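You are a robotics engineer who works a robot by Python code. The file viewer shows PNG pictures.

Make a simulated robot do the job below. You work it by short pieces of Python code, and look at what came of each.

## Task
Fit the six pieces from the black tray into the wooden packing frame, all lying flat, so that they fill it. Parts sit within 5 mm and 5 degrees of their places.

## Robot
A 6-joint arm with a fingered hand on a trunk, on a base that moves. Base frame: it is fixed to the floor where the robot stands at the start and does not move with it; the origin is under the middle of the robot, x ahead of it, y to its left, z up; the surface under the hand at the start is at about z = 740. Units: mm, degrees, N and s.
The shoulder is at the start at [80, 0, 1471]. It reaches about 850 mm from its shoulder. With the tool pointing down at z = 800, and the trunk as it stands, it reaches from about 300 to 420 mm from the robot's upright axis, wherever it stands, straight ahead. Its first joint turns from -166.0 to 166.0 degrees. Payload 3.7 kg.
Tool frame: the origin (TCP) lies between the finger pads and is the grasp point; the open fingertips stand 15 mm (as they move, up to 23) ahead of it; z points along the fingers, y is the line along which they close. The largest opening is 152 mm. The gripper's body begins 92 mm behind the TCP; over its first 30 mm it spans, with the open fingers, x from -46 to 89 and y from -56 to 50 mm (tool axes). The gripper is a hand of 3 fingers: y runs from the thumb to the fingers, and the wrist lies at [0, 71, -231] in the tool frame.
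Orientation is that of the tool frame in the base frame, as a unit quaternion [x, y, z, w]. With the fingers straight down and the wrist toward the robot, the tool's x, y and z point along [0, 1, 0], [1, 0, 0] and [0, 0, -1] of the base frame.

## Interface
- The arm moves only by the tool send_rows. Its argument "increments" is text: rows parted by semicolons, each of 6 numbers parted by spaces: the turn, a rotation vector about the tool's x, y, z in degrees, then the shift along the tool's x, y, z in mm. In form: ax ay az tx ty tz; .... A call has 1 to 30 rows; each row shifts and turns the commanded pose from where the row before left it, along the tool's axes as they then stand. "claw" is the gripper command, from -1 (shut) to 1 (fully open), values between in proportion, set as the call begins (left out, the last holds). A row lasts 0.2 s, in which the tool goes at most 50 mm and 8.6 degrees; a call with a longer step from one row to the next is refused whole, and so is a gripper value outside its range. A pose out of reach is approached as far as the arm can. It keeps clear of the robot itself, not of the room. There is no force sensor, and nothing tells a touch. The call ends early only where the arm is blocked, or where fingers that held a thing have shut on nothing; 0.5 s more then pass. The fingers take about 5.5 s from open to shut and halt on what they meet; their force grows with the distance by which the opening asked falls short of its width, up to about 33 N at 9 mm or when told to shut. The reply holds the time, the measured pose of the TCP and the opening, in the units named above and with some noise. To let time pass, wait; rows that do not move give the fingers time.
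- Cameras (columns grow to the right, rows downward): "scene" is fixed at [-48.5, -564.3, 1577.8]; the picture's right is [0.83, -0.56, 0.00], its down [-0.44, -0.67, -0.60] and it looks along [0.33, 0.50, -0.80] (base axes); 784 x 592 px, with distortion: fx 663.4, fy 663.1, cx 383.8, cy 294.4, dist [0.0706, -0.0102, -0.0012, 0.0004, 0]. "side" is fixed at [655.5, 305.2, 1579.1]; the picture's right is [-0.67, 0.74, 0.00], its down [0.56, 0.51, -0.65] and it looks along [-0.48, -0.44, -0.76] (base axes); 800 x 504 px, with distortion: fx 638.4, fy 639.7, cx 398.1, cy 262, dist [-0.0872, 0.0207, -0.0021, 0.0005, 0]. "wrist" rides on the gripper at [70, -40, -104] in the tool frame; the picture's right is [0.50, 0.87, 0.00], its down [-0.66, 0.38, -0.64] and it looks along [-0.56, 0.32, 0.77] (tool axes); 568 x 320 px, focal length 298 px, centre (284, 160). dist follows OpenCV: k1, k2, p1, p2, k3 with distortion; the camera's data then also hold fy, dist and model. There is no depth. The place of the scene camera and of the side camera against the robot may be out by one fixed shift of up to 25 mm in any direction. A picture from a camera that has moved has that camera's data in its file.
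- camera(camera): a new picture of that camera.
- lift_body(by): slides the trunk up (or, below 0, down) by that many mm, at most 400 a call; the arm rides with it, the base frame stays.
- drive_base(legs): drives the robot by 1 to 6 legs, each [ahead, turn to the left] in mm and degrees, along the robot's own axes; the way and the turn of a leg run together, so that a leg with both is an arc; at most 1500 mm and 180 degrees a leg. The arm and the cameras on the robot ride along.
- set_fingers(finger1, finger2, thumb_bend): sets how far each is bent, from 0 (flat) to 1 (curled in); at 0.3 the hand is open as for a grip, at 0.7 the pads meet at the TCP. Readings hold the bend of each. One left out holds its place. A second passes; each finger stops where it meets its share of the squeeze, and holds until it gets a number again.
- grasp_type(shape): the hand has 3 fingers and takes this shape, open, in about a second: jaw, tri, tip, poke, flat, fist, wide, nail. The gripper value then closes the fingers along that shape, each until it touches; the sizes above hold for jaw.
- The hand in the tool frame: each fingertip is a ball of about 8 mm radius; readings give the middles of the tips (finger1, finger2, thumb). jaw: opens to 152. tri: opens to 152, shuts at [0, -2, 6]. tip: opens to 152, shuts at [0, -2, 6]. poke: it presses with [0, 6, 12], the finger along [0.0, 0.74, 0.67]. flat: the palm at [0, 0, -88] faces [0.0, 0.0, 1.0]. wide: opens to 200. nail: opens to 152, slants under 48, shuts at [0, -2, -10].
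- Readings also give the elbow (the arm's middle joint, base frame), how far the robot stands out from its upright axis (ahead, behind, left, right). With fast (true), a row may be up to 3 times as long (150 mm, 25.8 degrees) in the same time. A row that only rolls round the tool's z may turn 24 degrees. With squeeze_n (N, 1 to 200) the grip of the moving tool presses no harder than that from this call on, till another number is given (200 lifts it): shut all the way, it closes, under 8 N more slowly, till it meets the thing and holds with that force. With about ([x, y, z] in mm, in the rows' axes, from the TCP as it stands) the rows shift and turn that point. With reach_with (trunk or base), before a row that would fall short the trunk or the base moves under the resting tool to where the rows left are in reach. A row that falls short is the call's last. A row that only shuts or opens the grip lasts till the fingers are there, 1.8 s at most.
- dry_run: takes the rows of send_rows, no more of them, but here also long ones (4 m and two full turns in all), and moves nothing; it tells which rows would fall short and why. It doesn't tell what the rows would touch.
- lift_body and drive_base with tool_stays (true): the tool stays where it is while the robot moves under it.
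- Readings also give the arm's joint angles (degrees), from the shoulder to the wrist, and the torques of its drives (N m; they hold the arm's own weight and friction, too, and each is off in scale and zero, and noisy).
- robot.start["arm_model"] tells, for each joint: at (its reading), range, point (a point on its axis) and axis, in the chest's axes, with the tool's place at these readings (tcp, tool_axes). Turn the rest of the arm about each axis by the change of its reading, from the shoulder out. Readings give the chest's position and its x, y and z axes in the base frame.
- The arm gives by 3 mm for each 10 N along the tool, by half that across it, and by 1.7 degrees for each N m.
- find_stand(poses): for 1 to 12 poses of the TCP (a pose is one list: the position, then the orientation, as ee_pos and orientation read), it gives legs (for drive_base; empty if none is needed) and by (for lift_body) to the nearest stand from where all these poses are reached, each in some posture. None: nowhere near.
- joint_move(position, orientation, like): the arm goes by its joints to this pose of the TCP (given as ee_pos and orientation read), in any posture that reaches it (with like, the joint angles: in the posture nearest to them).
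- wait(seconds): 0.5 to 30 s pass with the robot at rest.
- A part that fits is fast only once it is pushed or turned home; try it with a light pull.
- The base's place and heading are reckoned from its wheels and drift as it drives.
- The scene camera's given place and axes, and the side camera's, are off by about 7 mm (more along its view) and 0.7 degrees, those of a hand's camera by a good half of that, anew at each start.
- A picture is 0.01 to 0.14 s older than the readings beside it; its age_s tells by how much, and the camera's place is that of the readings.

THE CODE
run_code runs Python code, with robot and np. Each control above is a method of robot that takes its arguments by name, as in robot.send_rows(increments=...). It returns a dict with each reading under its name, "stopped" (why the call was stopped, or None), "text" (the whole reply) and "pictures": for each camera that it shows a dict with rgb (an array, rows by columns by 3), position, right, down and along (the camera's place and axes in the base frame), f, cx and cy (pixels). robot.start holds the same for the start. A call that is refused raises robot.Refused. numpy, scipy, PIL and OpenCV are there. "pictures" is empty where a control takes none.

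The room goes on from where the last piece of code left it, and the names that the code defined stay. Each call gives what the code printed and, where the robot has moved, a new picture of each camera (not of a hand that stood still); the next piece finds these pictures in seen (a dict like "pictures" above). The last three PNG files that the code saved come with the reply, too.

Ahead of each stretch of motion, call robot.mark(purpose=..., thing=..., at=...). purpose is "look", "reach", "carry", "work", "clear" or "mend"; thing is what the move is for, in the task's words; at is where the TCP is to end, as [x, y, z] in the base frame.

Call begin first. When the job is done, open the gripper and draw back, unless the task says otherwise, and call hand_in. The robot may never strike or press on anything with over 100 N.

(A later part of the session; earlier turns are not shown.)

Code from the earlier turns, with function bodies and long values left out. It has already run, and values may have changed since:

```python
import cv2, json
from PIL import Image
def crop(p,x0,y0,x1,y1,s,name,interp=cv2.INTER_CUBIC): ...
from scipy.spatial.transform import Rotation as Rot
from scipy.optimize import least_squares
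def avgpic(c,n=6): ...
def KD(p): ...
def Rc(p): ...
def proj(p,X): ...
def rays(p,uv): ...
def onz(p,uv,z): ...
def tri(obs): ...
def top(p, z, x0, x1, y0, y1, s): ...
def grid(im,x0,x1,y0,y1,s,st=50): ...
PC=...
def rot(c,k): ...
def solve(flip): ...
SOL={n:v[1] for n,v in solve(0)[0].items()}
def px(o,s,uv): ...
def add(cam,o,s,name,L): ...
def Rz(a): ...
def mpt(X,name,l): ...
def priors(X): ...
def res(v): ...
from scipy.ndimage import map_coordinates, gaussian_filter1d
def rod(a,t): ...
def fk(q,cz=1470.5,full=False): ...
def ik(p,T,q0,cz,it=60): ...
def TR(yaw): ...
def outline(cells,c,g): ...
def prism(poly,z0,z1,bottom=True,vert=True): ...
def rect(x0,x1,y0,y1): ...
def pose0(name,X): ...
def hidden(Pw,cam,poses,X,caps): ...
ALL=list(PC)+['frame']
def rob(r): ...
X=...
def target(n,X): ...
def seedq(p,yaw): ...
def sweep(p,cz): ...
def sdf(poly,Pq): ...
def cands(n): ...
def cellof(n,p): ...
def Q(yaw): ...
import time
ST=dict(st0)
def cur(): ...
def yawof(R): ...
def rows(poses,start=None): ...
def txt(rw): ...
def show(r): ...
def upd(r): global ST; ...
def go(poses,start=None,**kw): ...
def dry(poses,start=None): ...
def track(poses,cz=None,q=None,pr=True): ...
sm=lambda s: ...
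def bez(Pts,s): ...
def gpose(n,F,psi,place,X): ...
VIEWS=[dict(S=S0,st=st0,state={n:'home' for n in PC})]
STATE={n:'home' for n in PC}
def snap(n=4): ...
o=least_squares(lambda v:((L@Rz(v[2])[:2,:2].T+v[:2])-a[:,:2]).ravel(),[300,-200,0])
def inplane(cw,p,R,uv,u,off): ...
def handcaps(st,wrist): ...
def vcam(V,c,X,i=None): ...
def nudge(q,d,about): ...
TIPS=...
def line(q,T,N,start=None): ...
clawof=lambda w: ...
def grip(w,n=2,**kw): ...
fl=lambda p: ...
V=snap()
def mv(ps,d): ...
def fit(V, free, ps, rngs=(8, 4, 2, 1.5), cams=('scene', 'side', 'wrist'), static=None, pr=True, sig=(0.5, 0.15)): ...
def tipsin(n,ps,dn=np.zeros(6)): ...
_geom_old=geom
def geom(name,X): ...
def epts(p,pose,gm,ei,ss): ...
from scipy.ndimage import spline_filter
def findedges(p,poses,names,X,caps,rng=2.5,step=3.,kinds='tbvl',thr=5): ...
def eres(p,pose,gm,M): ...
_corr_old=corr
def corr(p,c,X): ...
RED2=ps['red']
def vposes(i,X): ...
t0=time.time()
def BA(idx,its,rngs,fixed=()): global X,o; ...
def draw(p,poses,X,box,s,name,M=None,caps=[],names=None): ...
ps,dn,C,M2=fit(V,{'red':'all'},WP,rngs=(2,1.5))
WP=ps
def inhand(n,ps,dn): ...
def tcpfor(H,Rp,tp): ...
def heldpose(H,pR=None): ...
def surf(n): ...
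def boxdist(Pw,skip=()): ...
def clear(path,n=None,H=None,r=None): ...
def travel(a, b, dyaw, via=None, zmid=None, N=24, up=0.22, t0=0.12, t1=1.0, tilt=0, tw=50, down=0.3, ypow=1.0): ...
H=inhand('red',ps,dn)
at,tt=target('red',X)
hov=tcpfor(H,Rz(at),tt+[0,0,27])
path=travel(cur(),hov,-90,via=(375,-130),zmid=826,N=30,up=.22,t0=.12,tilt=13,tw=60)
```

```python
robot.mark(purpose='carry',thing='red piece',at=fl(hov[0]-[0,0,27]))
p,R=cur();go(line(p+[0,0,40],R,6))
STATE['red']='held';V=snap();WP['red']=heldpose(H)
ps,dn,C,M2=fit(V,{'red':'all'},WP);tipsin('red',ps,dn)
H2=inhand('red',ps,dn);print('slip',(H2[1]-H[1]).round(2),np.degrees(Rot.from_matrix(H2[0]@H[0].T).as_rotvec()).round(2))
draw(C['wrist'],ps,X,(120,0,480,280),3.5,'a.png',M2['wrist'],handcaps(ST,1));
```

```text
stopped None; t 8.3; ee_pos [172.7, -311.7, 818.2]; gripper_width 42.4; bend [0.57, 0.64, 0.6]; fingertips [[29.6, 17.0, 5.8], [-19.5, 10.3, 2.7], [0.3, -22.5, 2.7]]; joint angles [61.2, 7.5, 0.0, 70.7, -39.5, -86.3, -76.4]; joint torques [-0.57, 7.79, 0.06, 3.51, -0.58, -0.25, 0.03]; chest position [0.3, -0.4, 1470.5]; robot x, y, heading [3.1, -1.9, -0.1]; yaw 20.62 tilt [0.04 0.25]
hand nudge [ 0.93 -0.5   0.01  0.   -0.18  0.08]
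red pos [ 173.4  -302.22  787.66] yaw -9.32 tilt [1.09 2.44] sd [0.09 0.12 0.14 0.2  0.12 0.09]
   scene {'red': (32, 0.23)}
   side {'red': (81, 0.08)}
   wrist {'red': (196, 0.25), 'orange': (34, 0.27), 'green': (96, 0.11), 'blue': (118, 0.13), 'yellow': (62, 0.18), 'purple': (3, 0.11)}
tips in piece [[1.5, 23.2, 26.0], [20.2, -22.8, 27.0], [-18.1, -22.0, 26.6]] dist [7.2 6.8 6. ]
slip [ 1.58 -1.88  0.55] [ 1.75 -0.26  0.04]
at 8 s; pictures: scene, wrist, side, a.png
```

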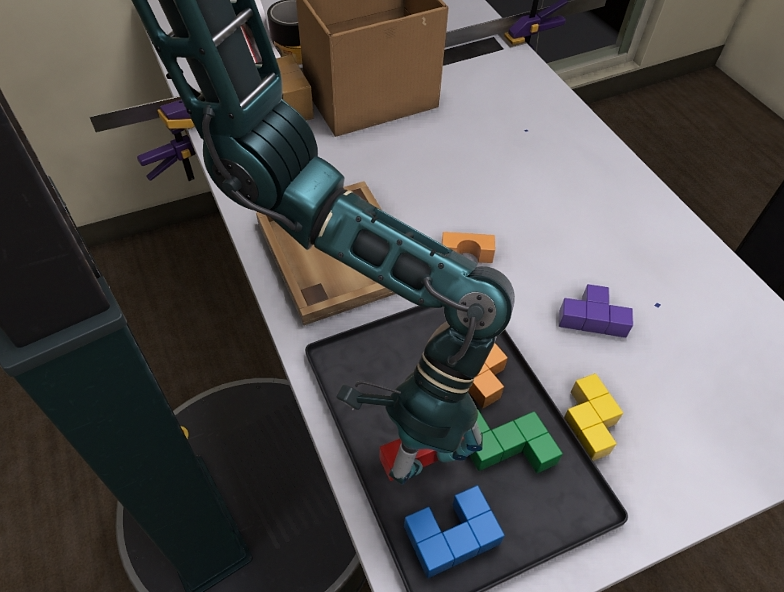

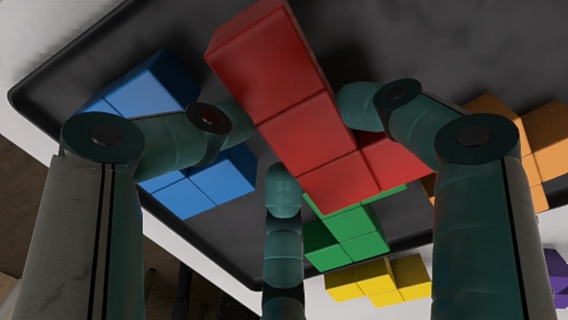

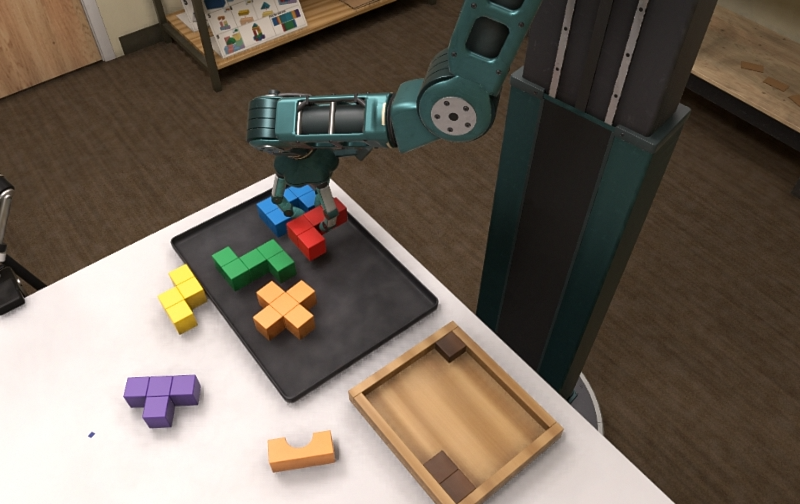

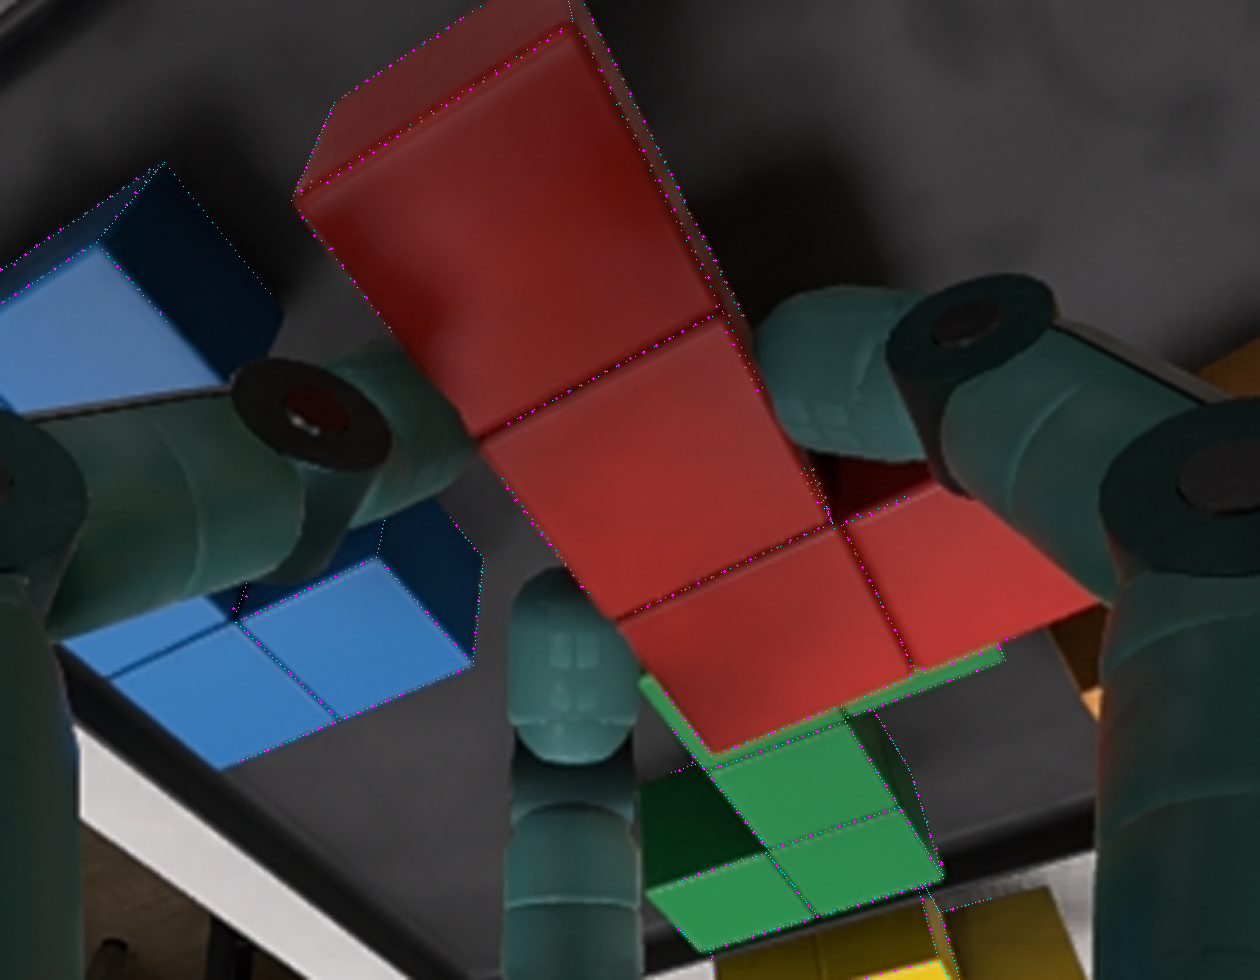

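```python
upd(robot.wait(seconds=1));Vp=V;V=snap();WP=ps;H=H2
ps,dn,C,M2=fit(V,{'red':'all'},WP,rngs=(3,2,1.5))
H2=inhand('red',ps,dn);print('slip',(H2[1]-H[1]).round(2),np.degrees(Rot.from_matrix(H2[0]@H[0].T).as_rotvec()).round(2))
```

```text
stopped None; t 9.3; ee_pos [172.8, -311.9, 818.0]; gripper_width 42.4; bend [0.57, 0.64, 0.6]; fingertips [[29.6, 17.0, 5.8], [-19.5, 10.3, 2.7], [0.3, -22.5, 2.7]]; joint angles [61.2, 7.6, 0.0, 70.6, -39.5, -86.2, -76.3]; joint torques [-0.3, 7.21, 0.05, 3.91, -0.57, -0.2, 0.04]; chest position [0.3, -0.5, 1470.5]; robot x, y, heading [3.1, -1.9, -0.1]; yaw 20.62 tilt [0.04 0.25]
hand nudge [ 0.94 -0.49  0.02  0.02 -0.18  0.09]
red pos [ 173.49 -302.6   787.41] yaw -9.36 tilt [1.18 2.59] sd [0.09 0.12 0.14 0.2  0.12 0.09]
   scene {'red': (29, 0.14)}
   side {'red': (81, 0.06)}
   wrist {'red': (195, 0.29), 'orange': (33, 0.31), 'green': (95, 0.09), 'blue': (121, 0.15), 'yellow': (64, 0.19), 'purple': (2, 0.13)}
slip [-0.18 -0.09  0.06] [ 0.14 -0.13  0.04]
at 9 s; pictures: scene, wrist, side
```

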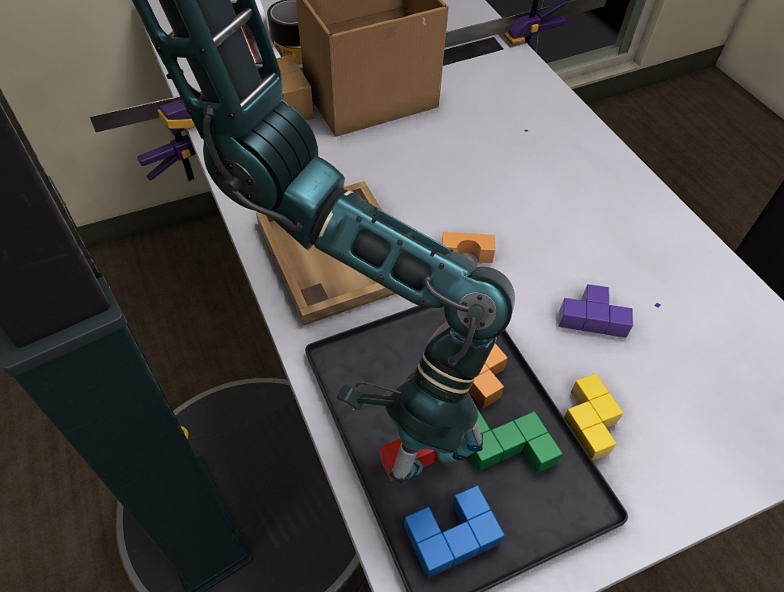

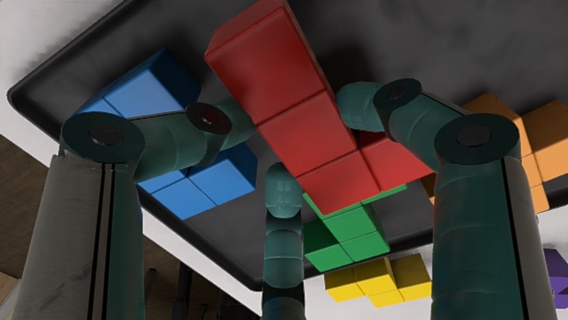

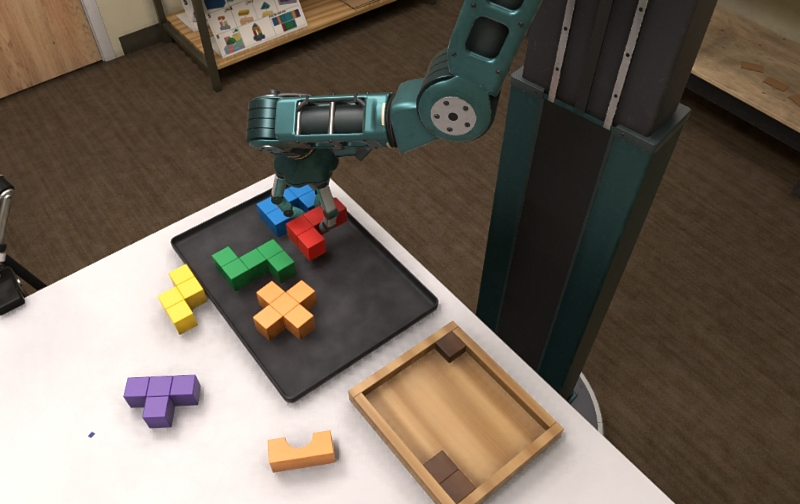

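```python
H=H2;WP=ps
hov=tcpfor(H,Rz(at),tt+[0,0,26])
path=travel(cur(),hov,-90,via=(375,-130),zmid=828,N=26,up=.2,t0=0,tilt=15,tw=60)
Qs,E=track(path,pr=False);print(Qs[:,5].min(),Qs[:,1].min(),E.max());clear(path,'red',H)
def okdry(path):
    t=robot.dry_run(increments=txt(rows(path)))['text'];print(t.split('\nfingertips')[0]);return t.startswith('every')
def loc(n,ps):
    # offset of a piece from its place, in the frame's axes
    Rf,tf=ps['frame'];f,k,o=SOL[n];R,t=ps[n];D=Rf.T@R@Rz(90*k).T
    return (t-tf)@Rf-[(o[0]-2)*X['c'],(o[1]-2.5)*X['c'],X['ff']],np.degrees(Rot.from_matrix(D).as_rotvec())
def gaps(n,ps,others=None):
    R,t=ps[n];poly=outline(PC[n],X['c'],X['g']);out={}
    Pl=np.concatenate([np.linspace(a,b,30) for a,b in zip(poly,np.roll(poly,-1,0))])
    for m in ['frame']+[m for m in PC if m!=n and STATE[m]=='in']:
        g=[]
        for z in(0,17 if m=='frame' else 32):
            o=((np.c_[Pl,np.full(len(Pl),z)]@R.T+t-ps[m][1])@ps[m][0])[:,:2]
            pl=[rect(lo[0],hi[0],lo[1],hi[1]) for lo,hi in geom(m,X)[3][1:]] if m=='frame' else [outline(PC[m],X['c'],X['g'])]
            g.append(round(float(min(sdf(q,o).min() for q in pl)),2))
        out[m]=g
    return out
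def report(n,ps):
    d,a=loc(n,ps);print(n,'off place',d.round(2),'rot',a.round(2),'gaps',gaps(n,ps))
def views(C,ps,M2):
    draw(C['wrist'],ps,X,(60,0,510,320),3,'a.png',M2['wrist'],handcaps(ST,1))
    draw(C['scene'],ps,X,(245,160,435,330),6,'b.png',M2['scene'],handcaps(ST,0))
    draw(C['side'],ps,X,(335,295,575,504),5,'c.png',M2['side'],handcaps(ST,0))
if okdry(path):
    go(path);V=snap();WP['red']=heldpose(H)
    ps,dn,C,M2=fit(V,{'red':'all','frame':'flat'},WP);tipsin('red',ps,dn);report('red',ps);views(C,ps,M2)
```

```text
-109.0926403355507 -6.945585205378727 0.01028164330877169
clearance 19g 15g 14g 14o 15o 15o 16o 16o 18o 21o 22o 29o 25f 20f 22f 27f 29f 29f 29f 27f 23f 19f 15f 11f 9f 8f
every row is in reach
stopped None; t 15.0; ee_pos [303.9, 125.2, 806.7]; gripper_width 42.4; bend [0.57, 0.64, 0.6]; fingertips [[29.6, 17.0, 5.8], [-19.5, 10.3, 2.7], [0.3, -22.5, 2.7]]; joint angles [-15.4, -6.3, 0.0, 84.5, 37.9, -82.3, 77.1]; joint torques [0.09, 4.38, -0.13, 3.69, 0.62, -0.06, -0.02]; chest position [0.3, -0.2, 1470.5]; robot x, y, heading [3.1, -1.9, -0.1]; yaw -69.29 tilt [ 2.85 -1.57]
hand nudge [ 0.49 -2.47  0.37 -0.19 -0.11  0.  ]
red pos [314.99 122.42 775.3 ] yaw -99.07 tilt [0.04 0.46] sd [0.09 0.08 0.14 0.12 0.19 0.09]
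frame pos [273.94  79.62 742.08] yaw -9.51 tilt [0. 0.] sd [0.04 0.04 5.   5.   5.   0.03]
   scene {'red': (72, 0.22), 'frame': (405, 0.11)}
   side {'red': (79, 0.11), 'frame': (405, 0.11)}
   wrist {'red': (194, 0.2), 'frame': (393, 0.15)}
tips in piece [[1.7, 23.9, 27.8], [20.3, -22.1, 28.7], [-18.0, -21.3, 28.3]] dist [7.9 6.1 5.3]
red off place [-0.62 -2.06 23.12] rot [-0.46 -0.03  0.44] gaps {'frame': [1.98, 1.99]}
at 15 s; pictures: scene, wrist, side, a.png, b.png, c.png
```

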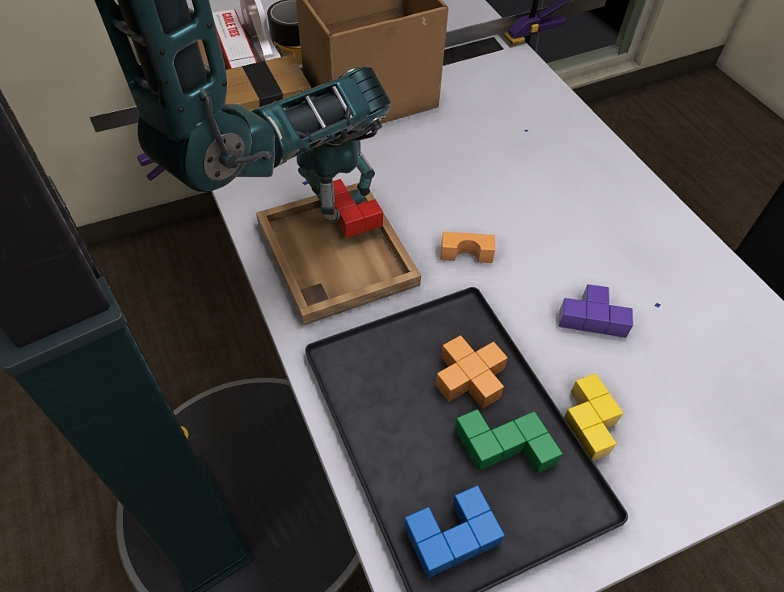

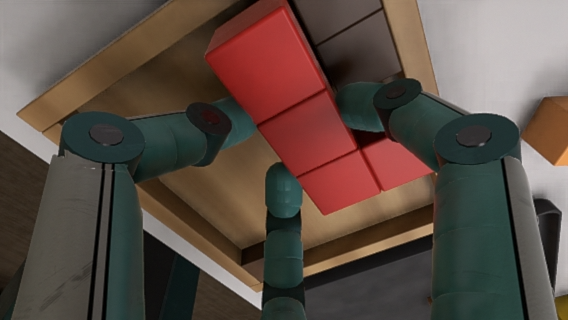

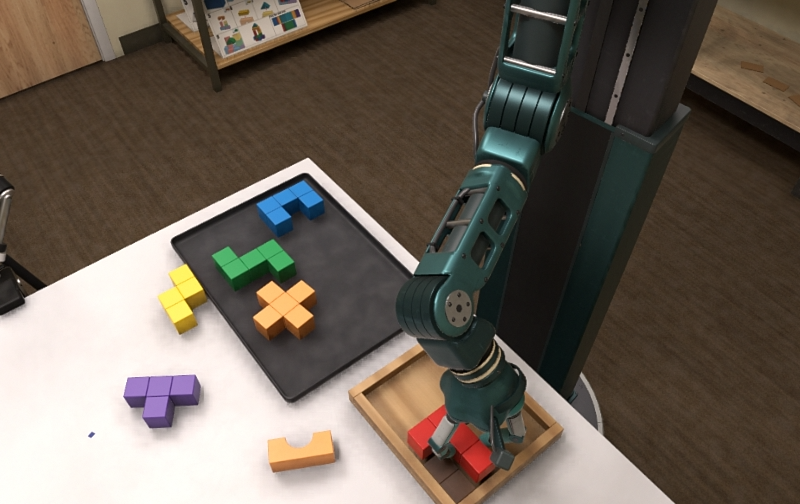

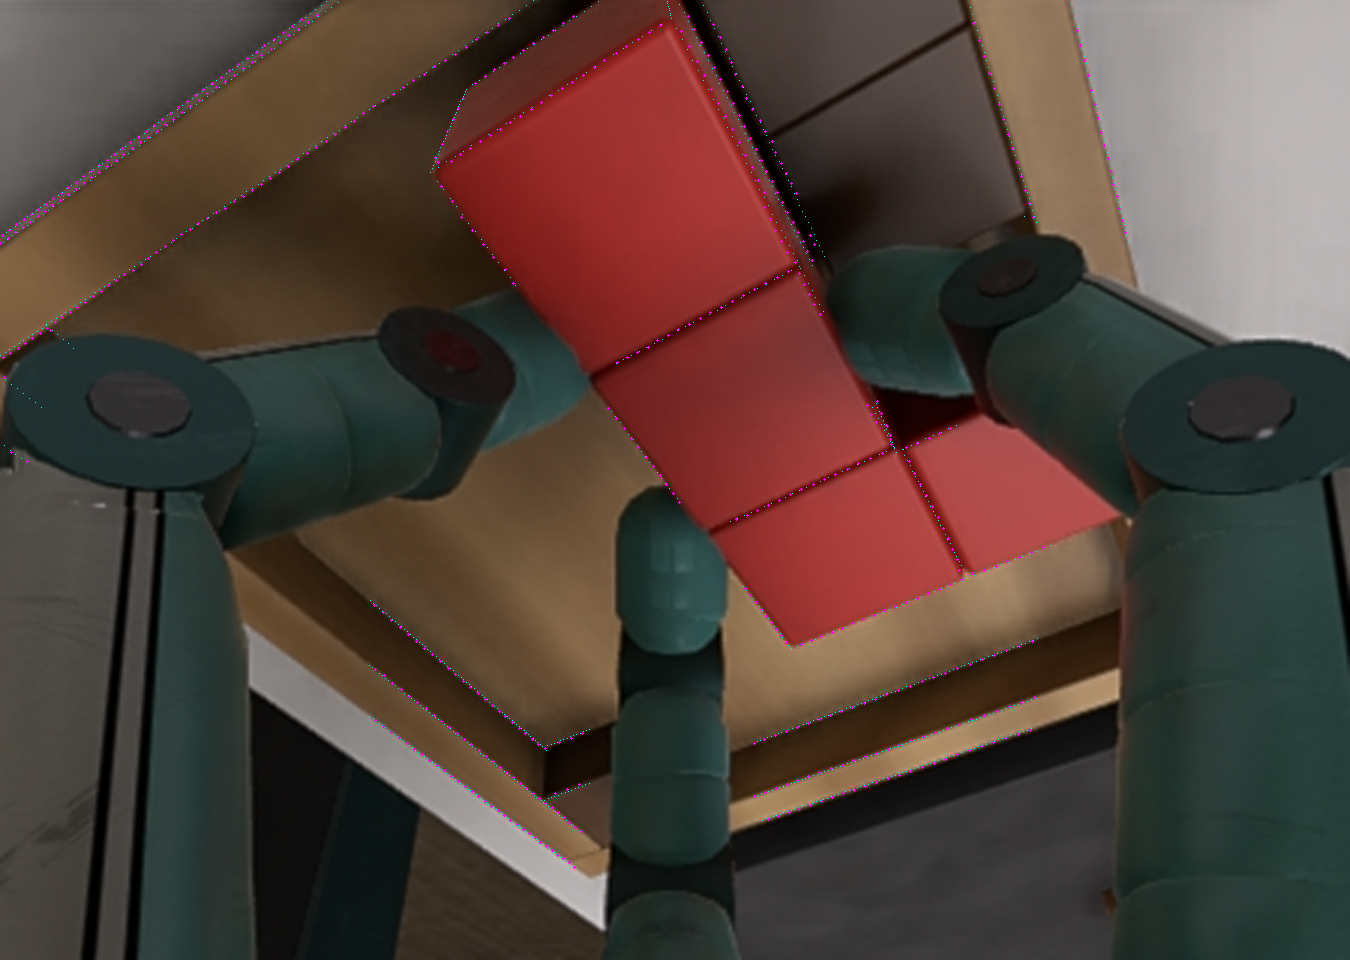

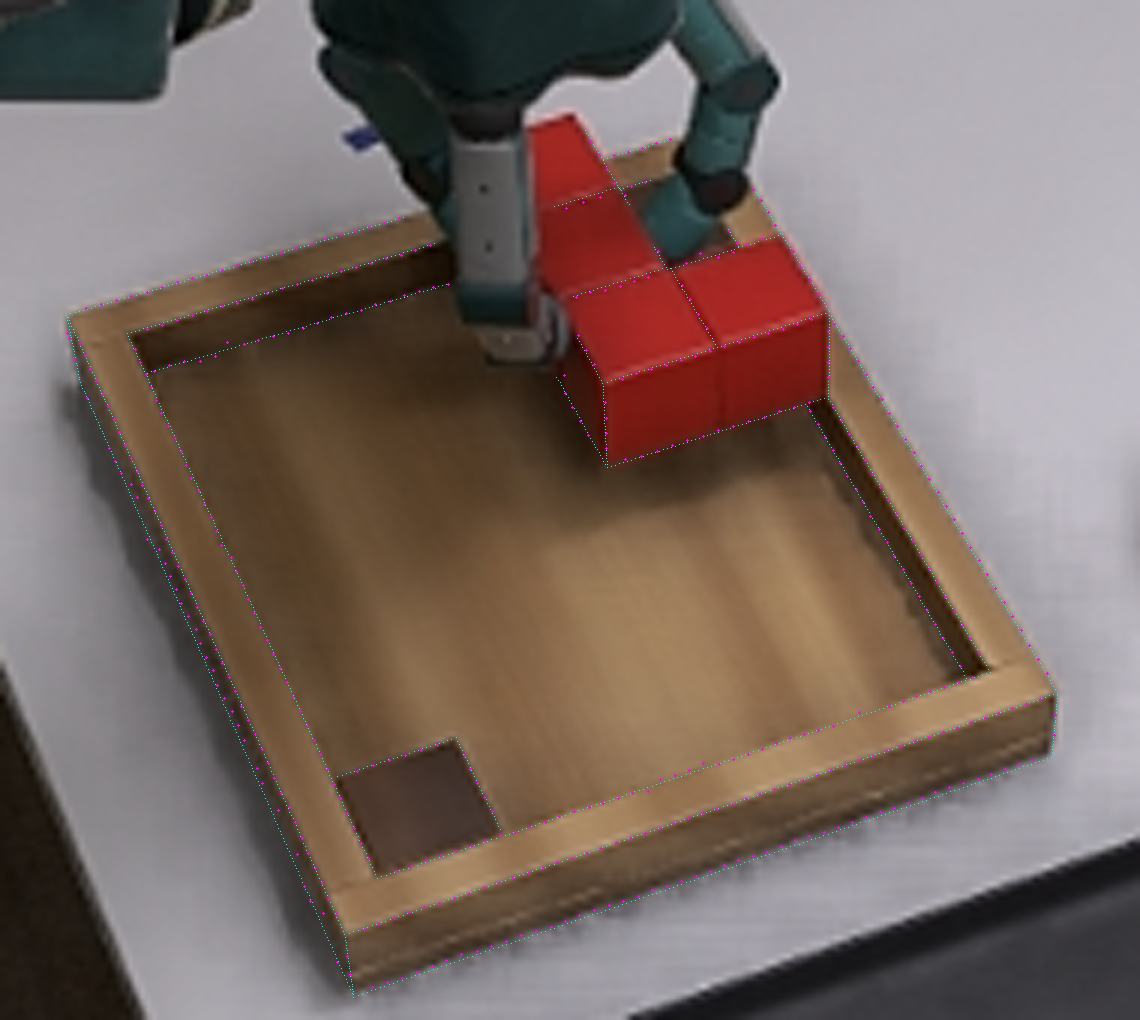

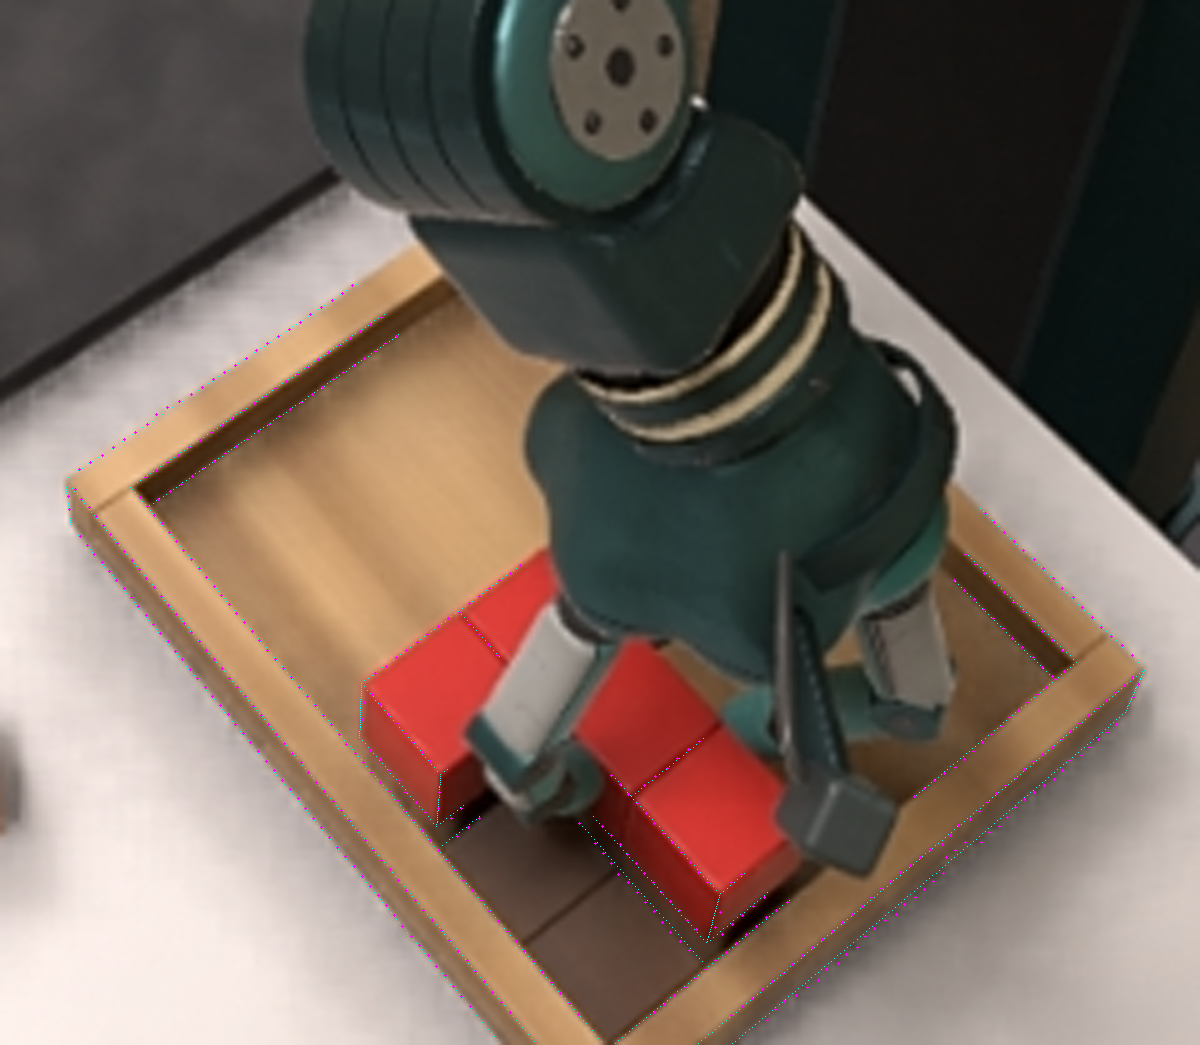

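```python
WP=ps;H=inhand('red',ps,dn)
EXTRA={2:{'red':(RED2,'r2','all')}}
def addview(i,extra):
    EXTRA[i]=extra
    for k in range(6):
        X.setdefault(f'v{i}.{k}',0.)
        for n,(pp,tag,md) in extra.items():
            if md=='all' or k in(0,1,5): X.setdefault(f'{tag}.{k}',0.)
def vposes(i,X):
    ps={n:pose0(n,X) for n in ALL}
    if i==0: ps['orange']=(Rz(X['o0.a']),np.array([X['o0.x'],X['o0.y'],X['ztray']]))
    for n,(pp,tag,md) in EXTRA.get(i,{}).items():
        if md!='all': pp=(pp[0],np.array([*pp[1][:2],X['zt']+X['ff']]))
        ps[n]=mv(pp,np.array([X.get(f'{tag}.{k}',0) for k in range(6)]))
    return ps
addview(len(VIEWS)-1,{'red':(ps['red'],'r5','all')});IDX=[0,1,2,len(VIEWS)-1]
MM=BA(IDX,2,[6,1.5],fixed=('ld',))
WP=vposes(IDX[-1],X)
ps,dn,C,M2=fit(V,{'red':'all','frame':'flat'},WP,rngs=(4,2,1.5),sig=(1,.2));tipsin('red',ps,dn);report('red',ps);WP=ps;H=inhand('red',ps,dn)
def aim(n,ps,off,dn):
    # TCP pose (in reading terms) that puts piece n level at its place + off
    Rf,tf=ps['frame'];f,k,o=SOL[n];Rt=Rf@Rz(90*k+(off[3] if len(off)>3 else 0));tt=tf+Rf@(np.array([(o[0]-2)*X['c'],(o[1]-2.5)*X['c'],X['ff']])+off[:3])
    p,R=cur();D=Rt@ps[n][0].T
    return tt+D@(p+dn[:3]-ps[n][1])-dn[:3],D@R
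def follow(n,H,dn):
    p,R=cur();return heldpose(H,(p+dn[:3],Rot.from_rotvec(np.radians(dn[3:])).as_matrix()@R))
q,T=aim('red',ps,np.array([.3,.3,2.5]),dn);print(q-cur()[0])
go(line(q,T,6));V=snap();WP['red']=follow('red',H,dn)
ps,dn,C,M2=fit(V,{'red':'all','frame':'flat'},WP,sig=(1,.2));tipsin('red',ps,dn);report('red',ps);views(C,ps,M2)
```

```text
c 34.11 0.05 | g 0.9 0.06 | h 33.21 0.22 | zt 741.95 0.62 | ztray 745.73 0.61 | fa 86.15 0.12 | fb 103.23 0.13 | fw 13.36 0.04 | fh 27.56 0.28 | ff 10.04 0.31 | orange.x 315.54 0.34 | orange.y -229.36 0.35 | orange.a -0.69 0.18 | green.x 289.37 0.4 | green.y -339.77 0.4 | green.a -8.39 0.11 | red.x 173.2 0.42 | red.y -304.03 0.43 | red.a -9.51 0.14 | blue.x 155.21 0.5 | blue.y -411.99 0.52 | blue.a -9.46 0.11 | yellow.x 429.98 0.44 | yellow.y -377.3 0.44 | yellow.a -10.92 0.14 | purple.x 534.71 0.41 | purple.y -254.59 0.42 | purple.a -44.33 0.16 | frame.x 274.16 0.39 | frame.y 81.05 0.4 | frame.a -9.48 0.07 | scene.0 -0.73 2.17 | scene.1 -1.41 2.26 | scene.2 -6.09 2.33 | scene.3 0.24 0.06 | scene.4 0.4 0.06 | scene.5 -0.93 0.07 | side.0 1.0 2.17 | side.1 0.62 2.22 | side.2 5.86 2.36 | side.3 -0.07 0.05 | side.4 -0.16 0.06 | side.5 0.04 0.06 | wrist.0 -1.82 0.39 | wrist.1 0.9 0.4 | wrist.2 -2.31 0.59 | wrist.3 0.08 0.07 | wrist.4 0.39 0.08 | wrist.5 -0.33 0.08 | sh.0 -16.82 2.12 | sh.1 4.06 2.13 | sh.2 6.54 2.43 | bg 0.94 0.11 | bh 27.89 0.36 | o0.x 317.74 0.33 | o0.y -163.27 0.36 | o0.a -1.62 0.21 | v0.0 0.22 0.3 | v0.1 0.36 0.3 | v0.2 -0.16 0.25 | v0.3 -0.14 0.08 | v0.4 0.02 0.09 | v0.5 0.02 0.07 | v1.0 -0.12 0.28 | v1.1 -0.26 0.29 | v1.2 0.31 0.25 | v1.3 0.01 0.08 | v1.4 0.02 0.08 | v1.5 0.07 0.07 | rho 0.17 0.19 | beta.scene -0.02 0.06 | beta.side 0.24 0.06 | beta.wrist 0.43 0.09 | v2.0 -0.18 0.28 | r2.0 0.08 0.43 | v2.1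 0.52 0.29 | r2.1 0.21 0.44 | v2.2 -0.61 0.24 | r2.2 -0.37 0.65 | v2.3 0.02 0.08 | r2.3 -0.45 0.3 | v2.4 0.11 0.08 | r2.4 0.12 0.19 | v2.5 0.11 0.08 | r2.5 -0.1 0.16 | v5.0 0.09 0.34 | r5.0 0.39 0.42 | v5.1 -0.63 0.34 | r5.1 1.69 0.43 | v5.2 0.43 0.25 | r5.2 0.28 0.65 | v5.3 -0.1 0.07 | r5.3 0.11 0.17 | v5.4 -0.15 0.09 | r5.4 0.14 0.27 | v5.5 -0.07 0.07 | r5.5 -0.23 0.15 | 
 0 wrist {'orange': (68, 0.38), 'purple': (3, 0.54), 'frame': (257, 0.07)}
 1 wrist {'orange': (4, 0.38), 'green': (105, 0.1), 'red': (122, 0.2), 'blue': (80, 0.09), 'yellow': (40, 0.23)}
 2 wrist {'orange': (17, 0.2), 'green': (71, 0.11), 'red': (123, 0.24), 'blue': (80, 0.16), 'purple': (2, 0.31)}
 5 scene {'orange': (126, 0.12), 'green': (150, 0.08), 'red': (56, 0.23), 'blue': (177, 0.12), 'yellow': (109, 0.06), 'purple': (107, 0.14), 'frame': (336, 0.11)}
 5 side {'orange': (106, 0.09), 'green': (100, 0.04), 'red': (66, 0.09), 'blue': (101, 0.08), 'yellow': (89, 0.11), 'purple': (116, 0.19), 'frame': (335, 0.11)}
 5 wrist {'red': (127, 0.2), 'frame': (262, 0.16)}
hand nudge [ 0.16 -0.8   0.24 -0.14 -0.07 -0.02]
red pos [315.32 123.94 775.31] yaw -99.16 tilt [0.15 0.41] sd [0.09 0.08 0.15 0.12 0.19 0.09]
frame pos [274.17  81.03 741.95] yaw -9.50 tilt [0. 0.] sd [0.04 0.04 5.   5.   5.   0.03]
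   scene {'red': (71, 0.2), 'frame': (403, 0.11)}
   side {'red': (78, 0.1), 'frame': (407, 0.11)}
   wrist {'red': (192, 0.2), 'frame': (398, 0.18)}
tips in piece [[1.6, 23.2, 27.7], [20.3, -22.8, 28.5], [-18.0, -22.0, 28.1]] dist [7.2 6.8 6. ]
red off place [-0.61 -2.05 23.32] rot [-0.42  0.08  0.34] gaps {'frame': [2.09, 2.06]}
[  1.20318448   2.01205701 -20.84568414]
stopped None; t 16.5; ee_pos [304.5, 127.0, 785.4]; gripper_width 42.4; bend [0.57, 0.64, 0.6]; fingertips [[29.6, 17.0, 5.8], [-19.5, 10.3, 2.7], [0.3, -22.5, 2.7]]; joint angles [-15.3, -4.9, 0.0, 77.9, 39.0, -77.9, 74.1]; joint torques [-0.08, 4.52, 0.05, 3.72, 0.54, -0.04, 0.0]; chest position [0.3, -0.3, 1470.5]; robot x, y, heading [3.1, -1.9, -0.1]; yaw -69.76 tilt [ 2.99 -1.09]
hand nudge [-0.38  0.   -0.87  0.09  0.28  0.06]
red pos [316.97 125.68 753.7 ] yaw -99.45 tilt [-0.32  0.09] sd [0.08 0.07 0.15 0.13 0.19 0.1 ]
frame pos [274.16  81.05 741.95] yaw -9.50 tilt [0. 0.] sd [0.04 0.04 5.   5.   5.   0.03]
   scene {'red': (69, 0.18), 'frame': (405, 0.11)}
   side {'red': (50, 0.07), 'frame': (388, 0.1)}
   wrist {'red': (180, 0.23), 'frame': (400, 0.22)}
tips in piece [[1.0, 21.7, 26.8], [19.5, -24.4, 27.8], [-18.8, -23.5, 27.5]] dist [5.7 8.4 7.5]
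red off place [ 0.75 -0.07  1.71] rot [-0.03 -0.33  0.04] gaps {'frame': [0.99, 1.08]}
at 17 s; pictures: scene, wrist, side, a.png, b.png, c.png
```

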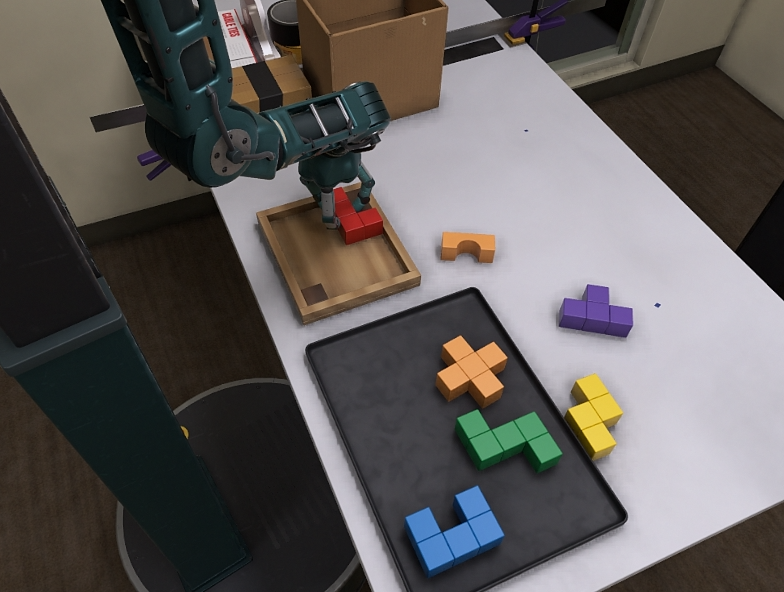

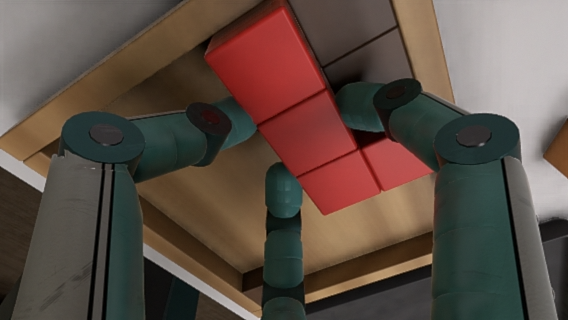

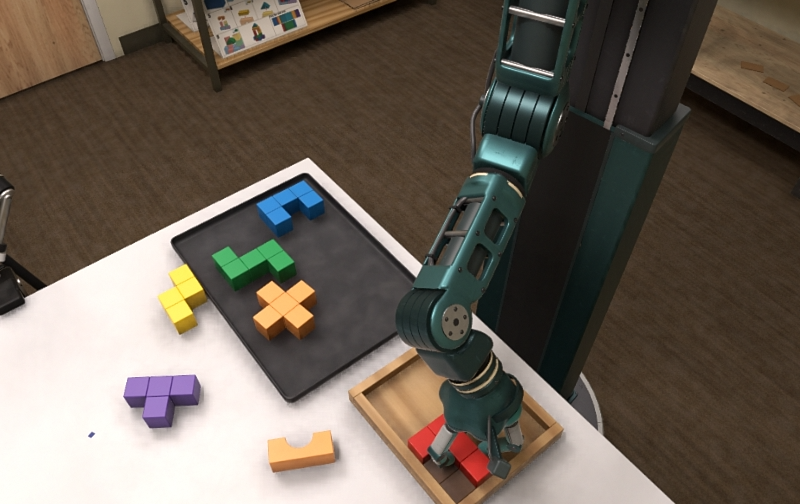

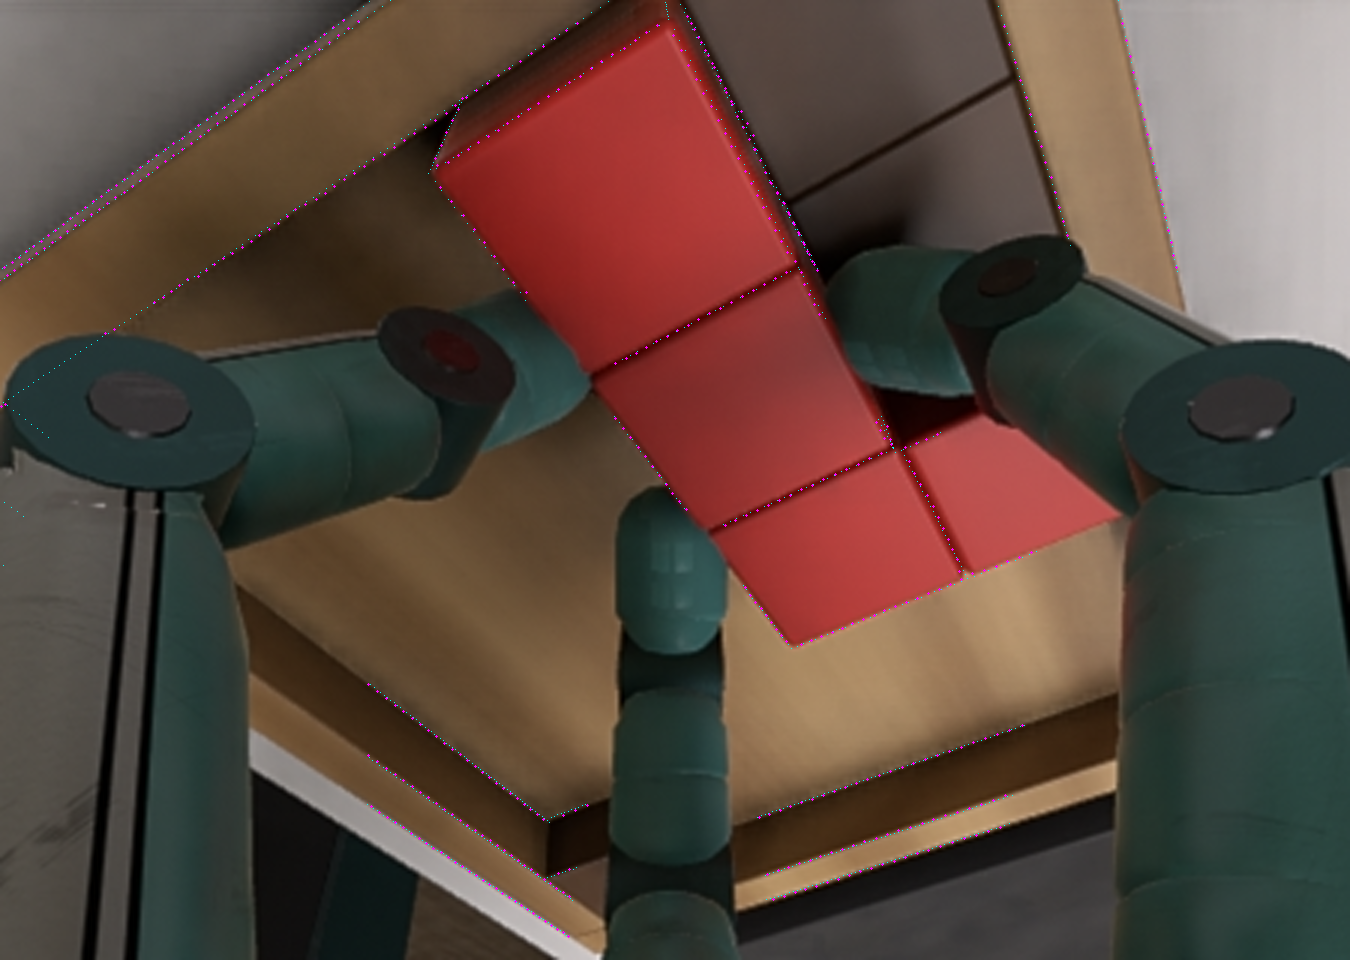

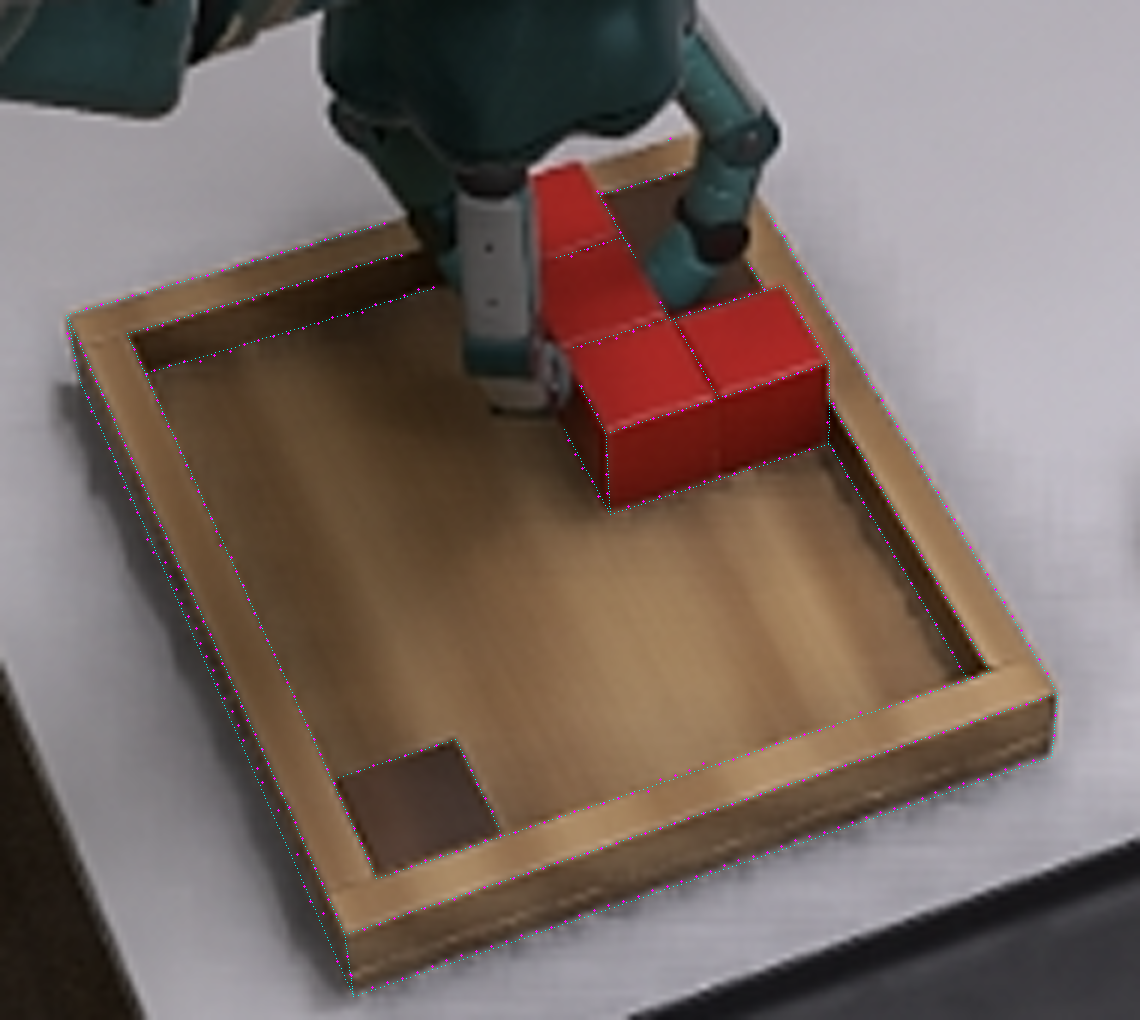

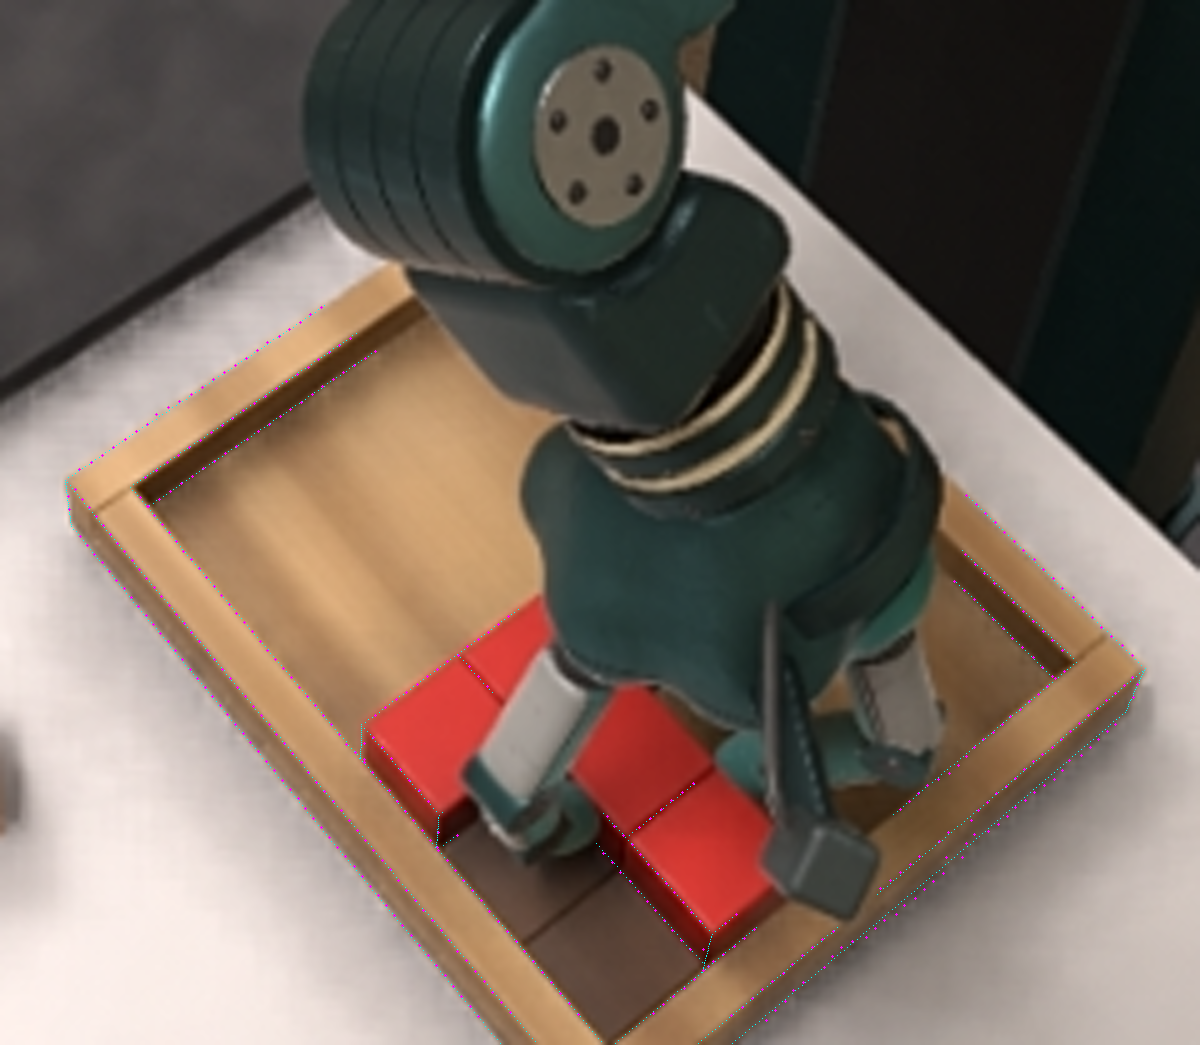

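```python
WP=ps;H=inhand('red',ps,dn);p,R=cur()
go(line(p+[0,.4,-1.5],R,1))
robot.mark(purpose='clear',thing='red piece',at=fl(p+[0,0,35]))
grip(68,1)
STATE['red']='in';V=snap();WP['red']=follow('red',H,dn)
ps,dn,C,M2=fit(V,{'red':'all','frame':'flat'},WP,sig=(1,.2));tipsin('red',ps,dn);report('red',ps)
draw(C['wrist'],ps,X,(60,0,510,320),3,'a.png',M2['wrist'],handcaps(ST,1));
```

```text
stopped None; t 17.0; ee_pos [306.1, 127.8, 783.9]; gripper_width 42.4; bend [0.57, 0.64, 0.6]; fingertips [[29.6, 17.0, 5.8], [-19.5, 10.3, 2.7], [0.3, -22.5, 2.7]]; joint angles [-15.5, -4.6, 0.0, 77.4, 39.0, -77.5, 74.0]; joint torques [-0.16, 4.6, -0.11, 3.79, 0.56, -0.08, -0.03]; chest position [0.4, -0.2, 1470.5]; robot x, y, heading [3.1, -1.9, -0.1]; yaw -69.76 tilt [ 2.99 -1.09]
stopped None; t 18.0; ee_pos [306.2, 127.9, 784.4]; gripper_width 68.9; bend [0.52, 0.52, 0.52]; fingertips [[36.8, 21.3, 6.6], [-37.4, 21.1, 6.2], [0.1, -42.8, 6.0]]; joint angles [-15.5, -4.7, 0.0, 77.5, 39.0, -77.6, 74.0]; joint torques [-0.26, 3.49, -0.09, 3.39, 0.48, -0.09, 0.02]; chest position [0.3, -0.3, 1470.5]; robot x, y, heading [3.1, -1.9, -0.1]; yaw -69.77 tilt [ 3.12 -1.19]
hand nudge [ 0.03 -0.73  0.22  0.04 -0.06  0.15]
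red pos [315.77 126.23 752.66] yaw -98.45 tilt [-0.17 -0.36] sd [0.08 0.08 0.16 0.13 0.17 0.1 ]
frame pos [274.19  81.03 741.95] yaw -9.51 tilt [0. 0.] sd [0.04 0.05 5.   5.   5.   0.03]
   scene {'red': (72, 0.13), 'frame': (400, 0.12)}
   side {'red': (47, 0.11), 'frame': (367, 0.1)}
   wrist {'red': (234, 0.18), 'frame': (346, 0.14)}
tips in piece [[1.3, 33.3, 27.7], [36.9, -31.8, 25.2], [-37.2, -29.6, 24.1]] dist [16.7 15.8 13.6]
red off place [-0.58  0.29  0.67] rot [ 0.38 -0.11  1.07] gaps {'frame': [0.61, 0.72]}
at 18 s; pictures: scene, wrist, side, a.png
```

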